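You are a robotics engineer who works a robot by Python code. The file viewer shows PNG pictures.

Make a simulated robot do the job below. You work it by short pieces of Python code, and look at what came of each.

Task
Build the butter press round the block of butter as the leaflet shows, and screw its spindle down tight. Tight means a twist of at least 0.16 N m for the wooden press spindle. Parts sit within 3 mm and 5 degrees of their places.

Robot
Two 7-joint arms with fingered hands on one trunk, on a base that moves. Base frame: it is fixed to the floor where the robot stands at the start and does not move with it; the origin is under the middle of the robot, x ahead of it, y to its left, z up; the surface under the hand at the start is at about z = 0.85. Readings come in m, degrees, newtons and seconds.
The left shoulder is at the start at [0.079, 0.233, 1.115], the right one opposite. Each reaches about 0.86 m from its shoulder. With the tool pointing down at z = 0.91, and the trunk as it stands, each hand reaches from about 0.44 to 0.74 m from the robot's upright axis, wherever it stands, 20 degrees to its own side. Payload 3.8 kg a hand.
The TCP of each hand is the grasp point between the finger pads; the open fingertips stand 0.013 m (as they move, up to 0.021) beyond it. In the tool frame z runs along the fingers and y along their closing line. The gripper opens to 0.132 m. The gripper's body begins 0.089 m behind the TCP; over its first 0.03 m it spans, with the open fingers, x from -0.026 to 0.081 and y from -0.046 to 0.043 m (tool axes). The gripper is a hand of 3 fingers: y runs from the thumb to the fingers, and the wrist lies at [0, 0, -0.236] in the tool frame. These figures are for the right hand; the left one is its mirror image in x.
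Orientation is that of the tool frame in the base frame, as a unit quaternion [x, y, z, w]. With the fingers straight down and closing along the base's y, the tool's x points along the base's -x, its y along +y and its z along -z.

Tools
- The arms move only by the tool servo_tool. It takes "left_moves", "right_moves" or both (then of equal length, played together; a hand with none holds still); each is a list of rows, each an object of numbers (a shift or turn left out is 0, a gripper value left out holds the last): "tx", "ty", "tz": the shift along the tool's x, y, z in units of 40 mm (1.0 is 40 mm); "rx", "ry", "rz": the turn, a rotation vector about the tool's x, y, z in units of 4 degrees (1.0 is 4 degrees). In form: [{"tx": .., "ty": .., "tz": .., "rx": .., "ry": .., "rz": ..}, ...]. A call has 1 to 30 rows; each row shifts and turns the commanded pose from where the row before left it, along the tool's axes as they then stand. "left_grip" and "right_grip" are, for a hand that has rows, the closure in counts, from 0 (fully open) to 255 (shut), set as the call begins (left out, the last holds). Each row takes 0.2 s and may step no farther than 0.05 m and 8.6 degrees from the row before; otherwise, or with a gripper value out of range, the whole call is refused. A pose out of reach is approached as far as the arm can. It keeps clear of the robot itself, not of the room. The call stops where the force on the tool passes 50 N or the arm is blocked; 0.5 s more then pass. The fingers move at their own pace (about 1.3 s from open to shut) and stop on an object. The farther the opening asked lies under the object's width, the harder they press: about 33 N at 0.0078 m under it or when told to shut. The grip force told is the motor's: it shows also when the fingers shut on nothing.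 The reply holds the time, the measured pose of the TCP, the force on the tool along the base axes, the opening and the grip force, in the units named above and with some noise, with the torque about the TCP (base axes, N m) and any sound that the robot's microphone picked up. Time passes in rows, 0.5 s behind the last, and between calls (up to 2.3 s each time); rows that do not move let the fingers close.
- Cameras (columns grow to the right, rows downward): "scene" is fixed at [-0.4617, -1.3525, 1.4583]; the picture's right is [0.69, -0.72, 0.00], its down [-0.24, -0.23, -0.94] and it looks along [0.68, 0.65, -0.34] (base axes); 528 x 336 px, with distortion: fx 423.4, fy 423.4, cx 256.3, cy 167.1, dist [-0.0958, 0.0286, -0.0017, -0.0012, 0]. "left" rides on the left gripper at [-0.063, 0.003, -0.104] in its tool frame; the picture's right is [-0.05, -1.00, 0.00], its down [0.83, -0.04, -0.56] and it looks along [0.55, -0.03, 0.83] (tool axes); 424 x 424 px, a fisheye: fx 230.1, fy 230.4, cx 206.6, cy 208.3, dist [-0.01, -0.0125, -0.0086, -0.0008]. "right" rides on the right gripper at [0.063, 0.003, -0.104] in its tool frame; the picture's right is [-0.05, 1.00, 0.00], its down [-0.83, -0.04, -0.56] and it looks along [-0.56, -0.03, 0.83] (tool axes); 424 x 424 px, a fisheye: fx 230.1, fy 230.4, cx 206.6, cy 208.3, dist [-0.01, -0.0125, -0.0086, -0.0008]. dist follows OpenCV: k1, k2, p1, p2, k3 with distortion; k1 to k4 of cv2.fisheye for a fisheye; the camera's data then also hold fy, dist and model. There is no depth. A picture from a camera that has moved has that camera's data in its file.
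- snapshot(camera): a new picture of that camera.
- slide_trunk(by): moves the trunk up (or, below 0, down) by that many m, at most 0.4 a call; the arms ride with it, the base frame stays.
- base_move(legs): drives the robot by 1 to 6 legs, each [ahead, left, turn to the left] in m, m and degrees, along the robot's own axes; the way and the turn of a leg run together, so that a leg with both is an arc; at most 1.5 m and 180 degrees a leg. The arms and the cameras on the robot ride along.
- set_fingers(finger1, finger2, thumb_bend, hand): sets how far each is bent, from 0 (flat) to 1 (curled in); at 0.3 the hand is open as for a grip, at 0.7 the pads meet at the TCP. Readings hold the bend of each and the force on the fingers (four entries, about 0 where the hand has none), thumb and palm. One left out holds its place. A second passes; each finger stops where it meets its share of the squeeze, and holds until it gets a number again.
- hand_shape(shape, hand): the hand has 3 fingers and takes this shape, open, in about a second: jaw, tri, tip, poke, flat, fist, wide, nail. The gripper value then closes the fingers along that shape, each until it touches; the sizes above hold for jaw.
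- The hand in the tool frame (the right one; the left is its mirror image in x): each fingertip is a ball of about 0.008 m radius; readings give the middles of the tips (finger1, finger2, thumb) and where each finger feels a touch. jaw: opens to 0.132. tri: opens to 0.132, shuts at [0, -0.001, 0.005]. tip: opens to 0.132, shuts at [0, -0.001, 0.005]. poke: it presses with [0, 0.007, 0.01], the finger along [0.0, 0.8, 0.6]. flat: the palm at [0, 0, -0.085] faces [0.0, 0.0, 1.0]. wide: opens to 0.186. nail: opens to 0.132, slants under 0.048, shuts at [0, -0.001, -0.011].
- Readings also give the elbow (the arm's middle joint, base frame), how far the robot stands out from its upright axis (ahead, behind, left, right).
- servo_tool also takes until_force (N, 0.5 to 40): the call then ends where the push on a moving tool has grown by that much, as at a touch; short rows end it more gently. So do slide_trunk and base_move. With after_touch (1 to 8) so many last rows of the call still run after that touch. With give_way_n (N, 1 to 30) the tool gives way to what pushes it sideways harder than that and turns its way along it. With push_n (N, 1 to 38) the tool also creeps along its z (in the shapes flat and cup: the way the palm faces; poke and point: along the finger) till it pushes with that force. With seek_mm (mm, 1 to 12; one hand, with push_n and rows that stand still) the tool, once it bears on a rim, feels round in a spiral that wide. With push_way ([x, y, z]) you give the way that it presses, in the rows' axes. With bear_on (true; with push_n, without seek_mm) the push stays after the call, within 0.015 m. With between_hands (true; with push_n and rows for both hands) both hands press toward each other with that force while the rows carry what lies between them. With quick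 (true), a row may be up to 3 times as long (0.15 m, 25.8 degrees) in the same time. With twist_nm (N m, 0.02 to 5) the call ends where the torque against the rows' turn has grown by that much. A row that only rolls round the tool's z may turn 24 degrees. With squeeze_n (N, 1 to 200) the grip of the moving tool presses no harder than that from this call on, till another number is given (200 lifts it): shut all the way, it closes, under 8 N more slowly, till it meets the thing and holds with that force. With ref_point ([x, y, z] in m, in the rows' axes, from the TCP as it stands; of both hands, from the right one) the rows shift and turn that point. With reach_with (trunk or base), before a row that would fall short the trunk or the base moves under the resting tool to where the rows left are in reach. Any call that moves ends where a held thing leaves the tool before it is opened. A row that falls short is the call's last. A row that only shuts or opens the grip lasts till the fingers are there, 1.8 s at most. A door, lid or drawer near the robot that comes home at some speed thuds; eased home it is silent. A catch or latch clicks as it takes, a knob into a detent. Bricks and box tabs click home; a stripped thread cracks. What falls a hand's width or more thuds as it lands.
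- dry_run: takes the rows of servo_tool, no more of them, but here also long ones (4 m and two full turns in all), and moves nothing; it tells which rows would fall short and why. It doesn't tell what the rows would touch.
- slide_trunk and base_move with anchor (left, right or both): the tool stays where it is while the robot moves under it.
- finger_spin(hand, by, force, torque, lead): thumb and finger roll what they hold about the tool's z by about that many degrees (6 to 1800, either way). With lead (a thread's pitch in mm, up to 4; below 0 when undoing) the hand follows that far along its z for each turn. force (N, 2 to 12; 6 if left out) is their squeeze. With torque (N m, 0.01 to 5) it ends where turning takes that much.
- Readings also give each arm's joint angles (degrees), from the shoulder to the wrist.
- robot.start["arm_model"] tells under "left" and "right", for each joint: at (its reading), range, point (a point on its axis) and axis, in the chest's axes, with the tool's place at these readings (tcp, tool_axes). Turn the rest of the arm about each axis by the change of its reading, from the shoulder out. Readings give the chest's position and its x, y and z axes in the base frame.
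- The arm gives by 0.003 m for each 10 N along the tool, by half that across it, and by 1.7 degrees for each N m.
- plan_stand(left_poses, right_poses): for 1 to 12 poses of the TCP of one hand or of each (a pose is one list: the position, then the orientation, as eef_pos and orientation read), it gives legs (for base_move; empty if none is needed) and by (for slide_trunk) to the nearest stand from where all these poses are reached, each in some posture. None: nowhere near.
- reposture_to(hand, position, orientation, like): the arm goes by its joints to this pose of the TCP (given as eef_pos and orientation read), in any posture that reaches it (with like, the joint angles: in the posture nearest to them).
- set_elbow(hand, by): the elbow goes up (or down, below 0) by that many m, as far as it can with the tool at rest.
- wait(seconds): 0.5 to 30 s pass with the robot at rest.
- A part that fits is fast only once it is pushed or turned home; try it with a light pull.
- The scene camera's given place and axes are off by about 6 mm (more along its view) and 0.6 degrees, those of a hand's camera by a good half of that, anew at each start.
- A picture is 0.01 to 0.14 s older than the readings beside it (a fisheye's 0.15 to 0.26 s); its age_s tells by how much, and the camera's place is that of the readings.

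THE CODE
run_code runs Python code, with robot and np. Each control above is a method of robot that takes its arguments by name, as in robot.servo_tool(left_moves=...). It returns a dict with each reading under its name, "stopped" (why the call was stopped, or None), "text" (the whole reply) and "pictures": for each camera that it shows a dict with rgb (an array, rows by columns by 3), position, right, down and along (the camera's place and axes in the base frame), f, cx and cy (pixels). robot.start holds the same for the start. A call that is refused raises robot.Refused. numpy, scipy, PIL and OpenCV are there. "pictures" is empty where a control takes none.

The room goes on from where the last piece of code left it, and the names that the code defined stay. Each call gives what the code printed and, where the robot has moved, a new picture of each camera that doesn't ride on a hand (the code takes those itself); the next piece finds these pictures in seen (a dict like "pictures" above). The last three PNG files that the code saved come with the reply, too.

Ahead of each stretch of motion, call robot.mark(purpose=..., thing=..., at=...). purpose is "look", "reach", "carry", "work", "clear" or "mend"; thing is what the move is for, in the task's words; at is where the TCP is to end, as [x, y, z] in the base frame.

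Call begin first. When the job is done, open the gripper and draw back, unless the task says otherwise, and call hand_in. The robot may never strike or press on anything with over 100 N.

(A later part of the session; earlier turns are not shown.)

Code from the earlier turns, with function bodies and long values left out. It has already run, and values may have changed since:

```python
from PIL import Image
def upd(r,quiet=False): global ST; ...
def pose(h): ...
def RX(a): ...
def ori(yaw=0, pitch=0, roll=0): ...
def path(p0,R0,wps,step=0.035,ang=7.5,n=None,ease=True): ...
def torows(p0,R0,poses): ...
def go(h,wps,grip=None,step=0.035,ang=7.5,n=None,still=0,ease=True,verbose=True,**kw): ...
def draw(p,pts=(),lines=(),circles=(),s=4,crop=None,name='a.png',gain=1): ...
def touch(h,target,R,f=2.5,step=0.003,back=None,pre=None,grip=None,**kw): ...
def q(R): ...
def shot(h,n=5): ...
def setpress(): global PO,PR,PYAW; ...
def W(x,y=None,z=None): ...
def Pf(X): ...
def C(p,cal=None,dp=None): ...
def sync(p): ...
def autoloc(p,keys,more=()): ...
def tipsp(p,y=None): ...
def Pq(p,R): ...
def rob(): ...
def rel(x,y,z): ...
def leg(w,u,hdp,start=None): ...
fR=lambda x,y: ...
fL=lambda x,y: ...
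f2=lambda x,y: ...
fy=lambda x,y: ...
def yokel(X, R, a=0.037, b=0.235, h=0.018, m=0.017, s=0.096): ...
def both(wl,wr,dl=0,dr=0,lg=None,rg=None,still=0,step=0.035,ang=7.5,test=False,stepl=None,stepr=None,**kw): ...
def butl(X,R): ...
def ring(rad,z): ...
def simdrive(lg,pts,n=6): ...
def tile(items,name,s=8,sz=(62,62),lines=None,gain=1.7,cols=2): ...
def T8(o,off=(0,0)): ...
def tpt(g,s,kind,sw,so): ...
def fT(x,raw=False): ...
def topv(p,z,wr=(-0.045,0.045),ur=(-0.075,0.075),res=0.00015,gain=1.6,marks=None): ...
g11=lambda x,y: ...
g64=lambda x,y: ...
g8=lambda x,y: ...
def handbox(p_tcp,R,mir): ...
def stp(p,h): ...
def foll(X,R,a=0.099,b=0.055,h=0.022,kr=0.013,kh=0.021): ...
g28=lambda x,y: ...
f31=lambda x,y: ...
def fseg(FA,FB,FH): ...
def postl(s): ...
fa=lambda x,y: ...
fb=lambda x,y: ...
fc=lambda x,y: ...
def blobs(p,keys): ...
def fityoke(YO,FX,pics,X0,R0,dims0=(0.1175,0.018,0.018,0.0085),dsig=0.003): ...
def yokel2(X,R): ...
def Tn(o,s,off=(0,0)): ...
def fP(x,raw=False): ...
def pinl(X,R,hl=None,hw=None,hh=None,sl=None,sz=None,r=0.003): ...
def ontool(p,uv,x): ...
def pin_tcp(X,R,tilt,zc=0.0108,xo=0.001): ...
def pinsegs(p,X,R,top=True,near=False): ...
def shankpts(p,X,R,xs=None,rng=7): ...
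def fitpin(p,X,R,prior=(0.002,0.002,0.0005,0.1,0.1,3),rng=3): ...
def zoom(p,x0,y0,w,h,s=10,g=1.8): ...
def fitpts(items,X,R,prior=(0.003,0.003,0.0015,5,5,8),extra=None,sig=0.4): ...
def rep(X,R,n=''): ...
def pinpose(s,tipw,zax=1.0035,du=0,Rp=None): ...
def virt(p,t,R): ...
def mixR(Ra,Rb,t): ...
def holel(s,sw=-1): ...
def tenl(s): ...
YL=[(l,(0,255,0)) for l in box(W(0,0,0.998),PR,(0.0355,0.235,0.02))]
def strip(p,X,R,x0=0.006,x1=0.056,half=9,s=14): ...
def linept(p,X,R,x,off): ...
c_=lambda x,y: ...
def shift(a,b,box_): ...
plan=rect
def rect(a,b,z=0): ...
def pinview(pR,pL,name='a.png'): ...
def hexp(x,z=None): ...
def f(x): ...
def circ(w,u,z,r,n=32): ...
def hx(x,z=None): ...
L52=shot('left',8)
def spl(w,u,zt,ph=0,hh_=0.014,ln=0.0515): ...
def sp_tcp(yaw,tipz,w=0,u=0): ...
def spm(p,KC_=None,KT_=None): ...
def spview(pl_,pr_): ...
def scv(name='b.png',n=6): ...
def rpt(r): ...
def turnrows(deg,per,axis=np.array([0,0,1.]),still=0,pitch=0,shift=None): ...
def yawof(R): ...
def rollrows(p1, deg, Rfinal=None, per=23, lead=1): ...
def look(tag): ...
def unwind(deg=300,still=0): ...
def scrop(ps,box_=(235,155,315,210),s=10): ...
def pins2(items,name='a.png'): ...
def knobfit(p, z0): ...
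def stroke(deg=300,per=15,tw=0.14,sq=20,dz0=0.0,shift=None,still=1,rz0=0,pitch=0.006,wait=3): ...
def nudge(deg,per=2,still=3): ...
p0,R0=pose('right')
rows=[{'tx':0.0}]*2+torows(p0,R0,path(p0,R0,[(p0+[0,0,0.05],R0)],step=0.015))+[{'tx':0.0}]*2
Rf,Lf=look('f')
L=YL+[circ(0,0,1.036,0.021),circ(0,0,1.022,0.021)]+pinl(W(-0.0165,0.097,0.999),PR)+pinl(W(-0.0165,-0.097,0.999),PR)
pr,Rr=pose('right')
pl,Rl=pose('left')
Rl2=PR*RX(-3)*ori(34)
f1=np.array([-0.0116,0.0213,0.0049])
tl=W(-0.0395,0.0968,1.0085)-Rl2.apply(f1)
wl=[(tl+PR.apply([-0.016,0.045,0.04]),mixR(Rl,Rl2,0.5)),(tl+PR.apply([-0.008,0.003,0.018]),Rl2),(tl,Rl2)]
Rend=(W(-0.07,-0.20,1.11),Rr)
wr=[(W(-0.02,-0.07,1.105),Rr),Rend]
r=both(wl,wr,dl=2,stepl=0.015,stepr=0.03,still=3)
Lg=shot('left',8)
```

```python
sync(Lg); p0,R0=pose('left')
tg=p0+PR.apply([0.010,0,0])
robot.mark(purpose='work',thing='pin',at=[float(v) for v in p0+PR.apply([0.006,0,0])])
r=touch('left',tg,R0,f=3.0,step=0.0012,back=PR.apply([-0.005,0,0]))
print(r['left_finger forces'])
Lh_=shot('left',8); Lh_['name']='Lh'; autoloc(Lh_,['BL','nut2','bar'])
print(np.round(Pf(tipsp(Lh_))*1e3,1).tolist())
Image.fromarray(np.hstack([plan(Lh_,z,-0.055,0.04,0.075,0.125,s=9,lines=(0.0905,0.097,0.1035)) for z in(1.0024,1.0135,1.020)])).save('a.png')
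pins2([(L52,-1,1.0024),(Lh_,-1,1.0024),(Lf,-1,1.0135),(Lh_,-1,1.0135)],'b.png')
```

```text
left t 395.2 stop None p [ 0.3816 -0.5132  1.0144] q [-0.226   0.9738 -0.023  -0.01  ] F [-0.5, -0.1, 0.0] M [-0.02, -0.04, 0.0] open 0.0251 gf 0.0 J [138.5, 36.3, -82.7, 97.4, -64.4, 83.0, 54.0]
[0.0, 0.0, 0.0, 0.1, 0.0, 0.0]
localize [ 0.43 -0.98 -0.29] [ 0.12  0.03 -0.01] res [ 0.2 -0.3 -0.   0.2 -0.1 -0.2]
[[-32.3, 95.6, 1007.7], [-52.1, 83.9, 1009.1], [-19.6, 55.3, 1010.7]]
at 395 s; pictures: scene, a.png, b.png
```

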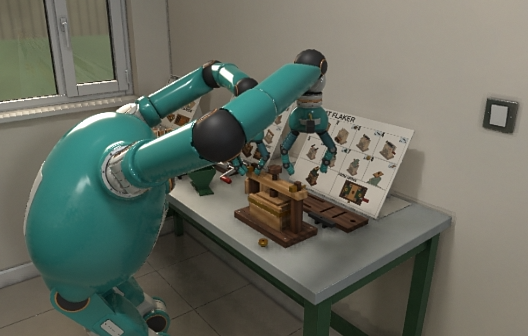

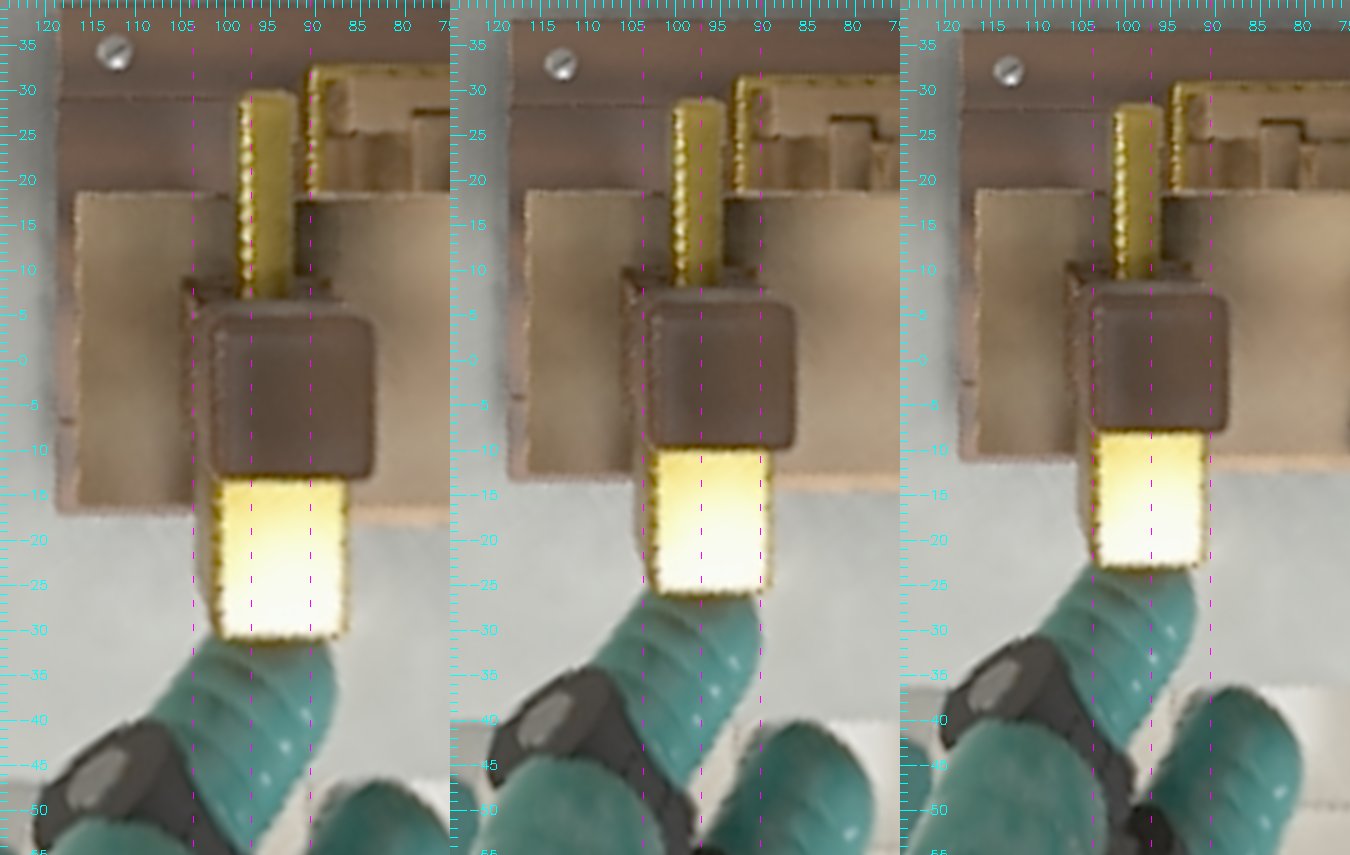

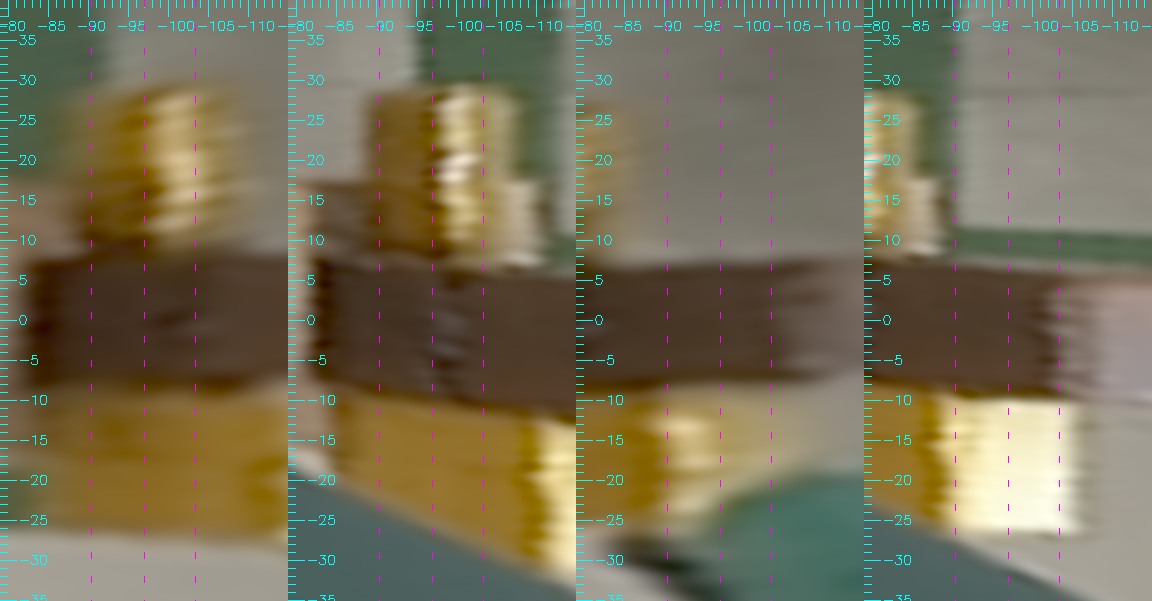

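```python
pl,Rl=pose('left'); Le=(W(-0.075,0.21,1.10),PR*ori(36))
robot.mark(purpose='clear',thing='butter press',at=[float(v) for v in Le[0]])
r=go('left',[(pl+PR.apply([-0.009,0.001,0.004]),Rl),(pl+PR.apply([-0.022,0.03,0.04]),Rl),(W(-0.06,0.14,1.075),mixR(Rl,Le[1],0.4))],step=0.02,ease=False)
r=both([Le],[],lg=0,rg=0,step=0.02,still=3)
Rz_,Lz_=look('z')
draw(C(Lz_),s=2,name='a.png',gain=1.5); draw(C(Rz_),s=2,name='b.png',gain=1.6)
Image.fromarray(np.hstack([np.array(Image.open(n)) for n in('a.png','b.png')])).save('a.png'); S_e=scv()
Lh=pinl(W(-0.0172,0.097,0.999),PR)+pinl(W(-0.0172,-0.097,0.999),PR)
tile([(Lz_,W(0,0.097,1.005)),(Rz_,W(0,-0.097,1.005))],'c.png',s=10,sz=(64,64),lines=Lh)
```

```text
left t 396.9 stop None p [ 0.3595 -0.4459  1.0736] q [-0.2331  0.9723 -0.013  -0.007 ] F [-0.7, -0.7, 0.6] M [0.01, 0.01, -0.01] open 0.0255 gf 0.1 J [143.6, 45.7, -77.3, 107.5, -56.6, 88.6, 59.2]
left t 398.5 stop None p [ 0.3568 -0.3703  1.1021] q [-0.2421  0.9703 -0.001   0.    ] F [0.3, 0.1, -0.1] M [0.01, 0.0, -0.04] open 0.1308 gf 0.2 J [147.0, 57.0, -74.3, 117.4, -49.3, 92.2, 61.4]
right t 398.5 stop None p [ 0.3051 -0.7789  1.1098] q [-0.3712  0.9285 -0.001   0.003 ] F [-0.2, 0.2, 0.3] M [-0.01, -0.02, 0.02] open 0.1315 gf 0.0 J [142.4, 90.7, -90.9, 96.0, -64.3, 106.5, 55.4]
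localize [1.   0.63 0.05] [-0.1   0.12  0.15] res [ 0.2 -0.1  0.2 -0.  -0.1  0.4]
tcp [-0.0692 -0.2005  1.1099] yaw 51.5
Lz (304, 130)
Rz (188, 211)
at 399 s; pictures: scene, a.png, b.png, c.png
```

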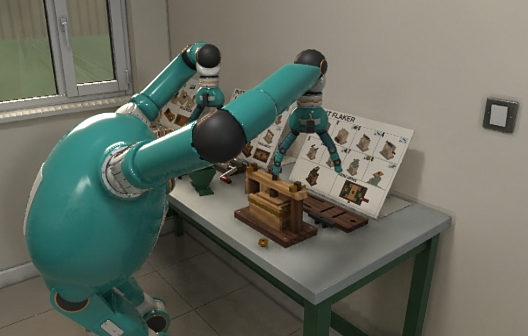

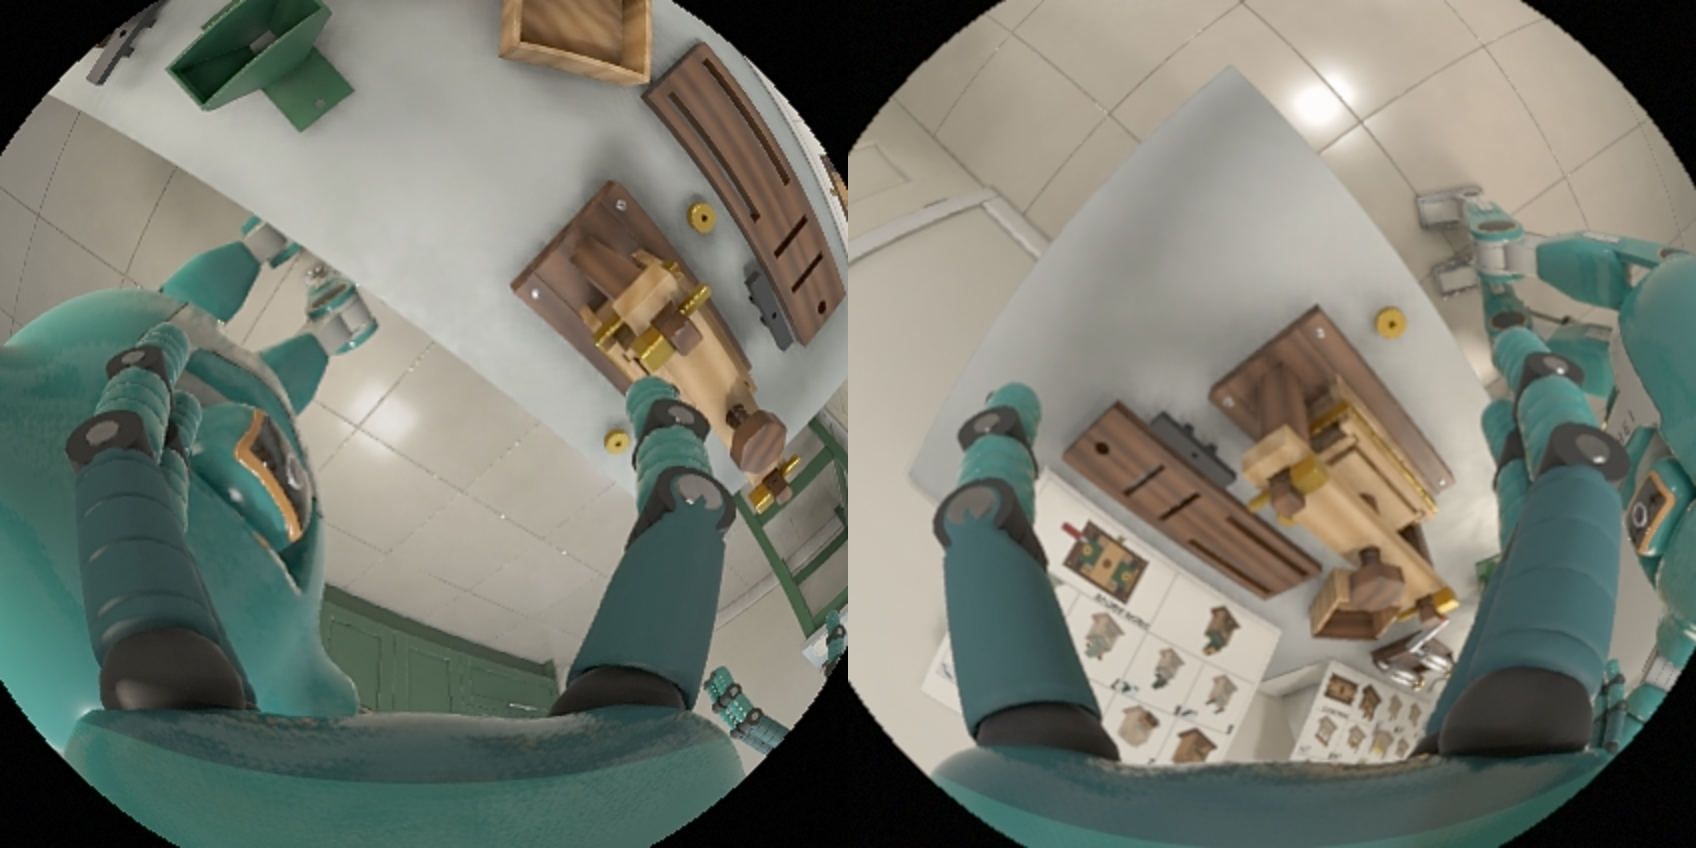

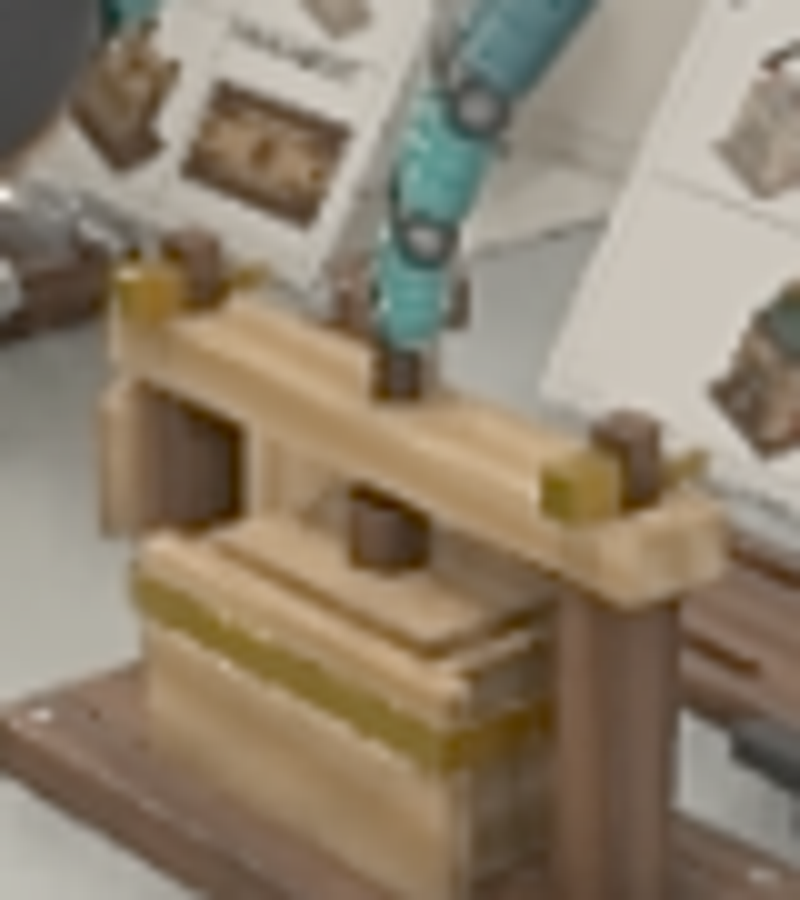

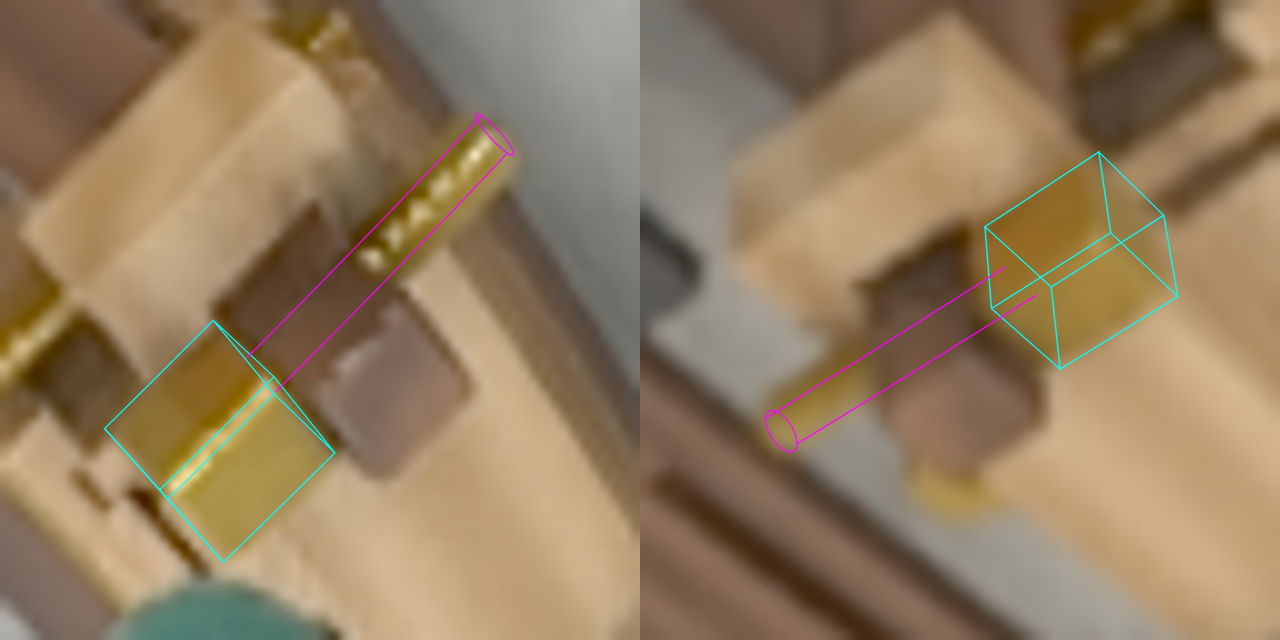

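Request:
hand_in()

```text
Handed in.
```

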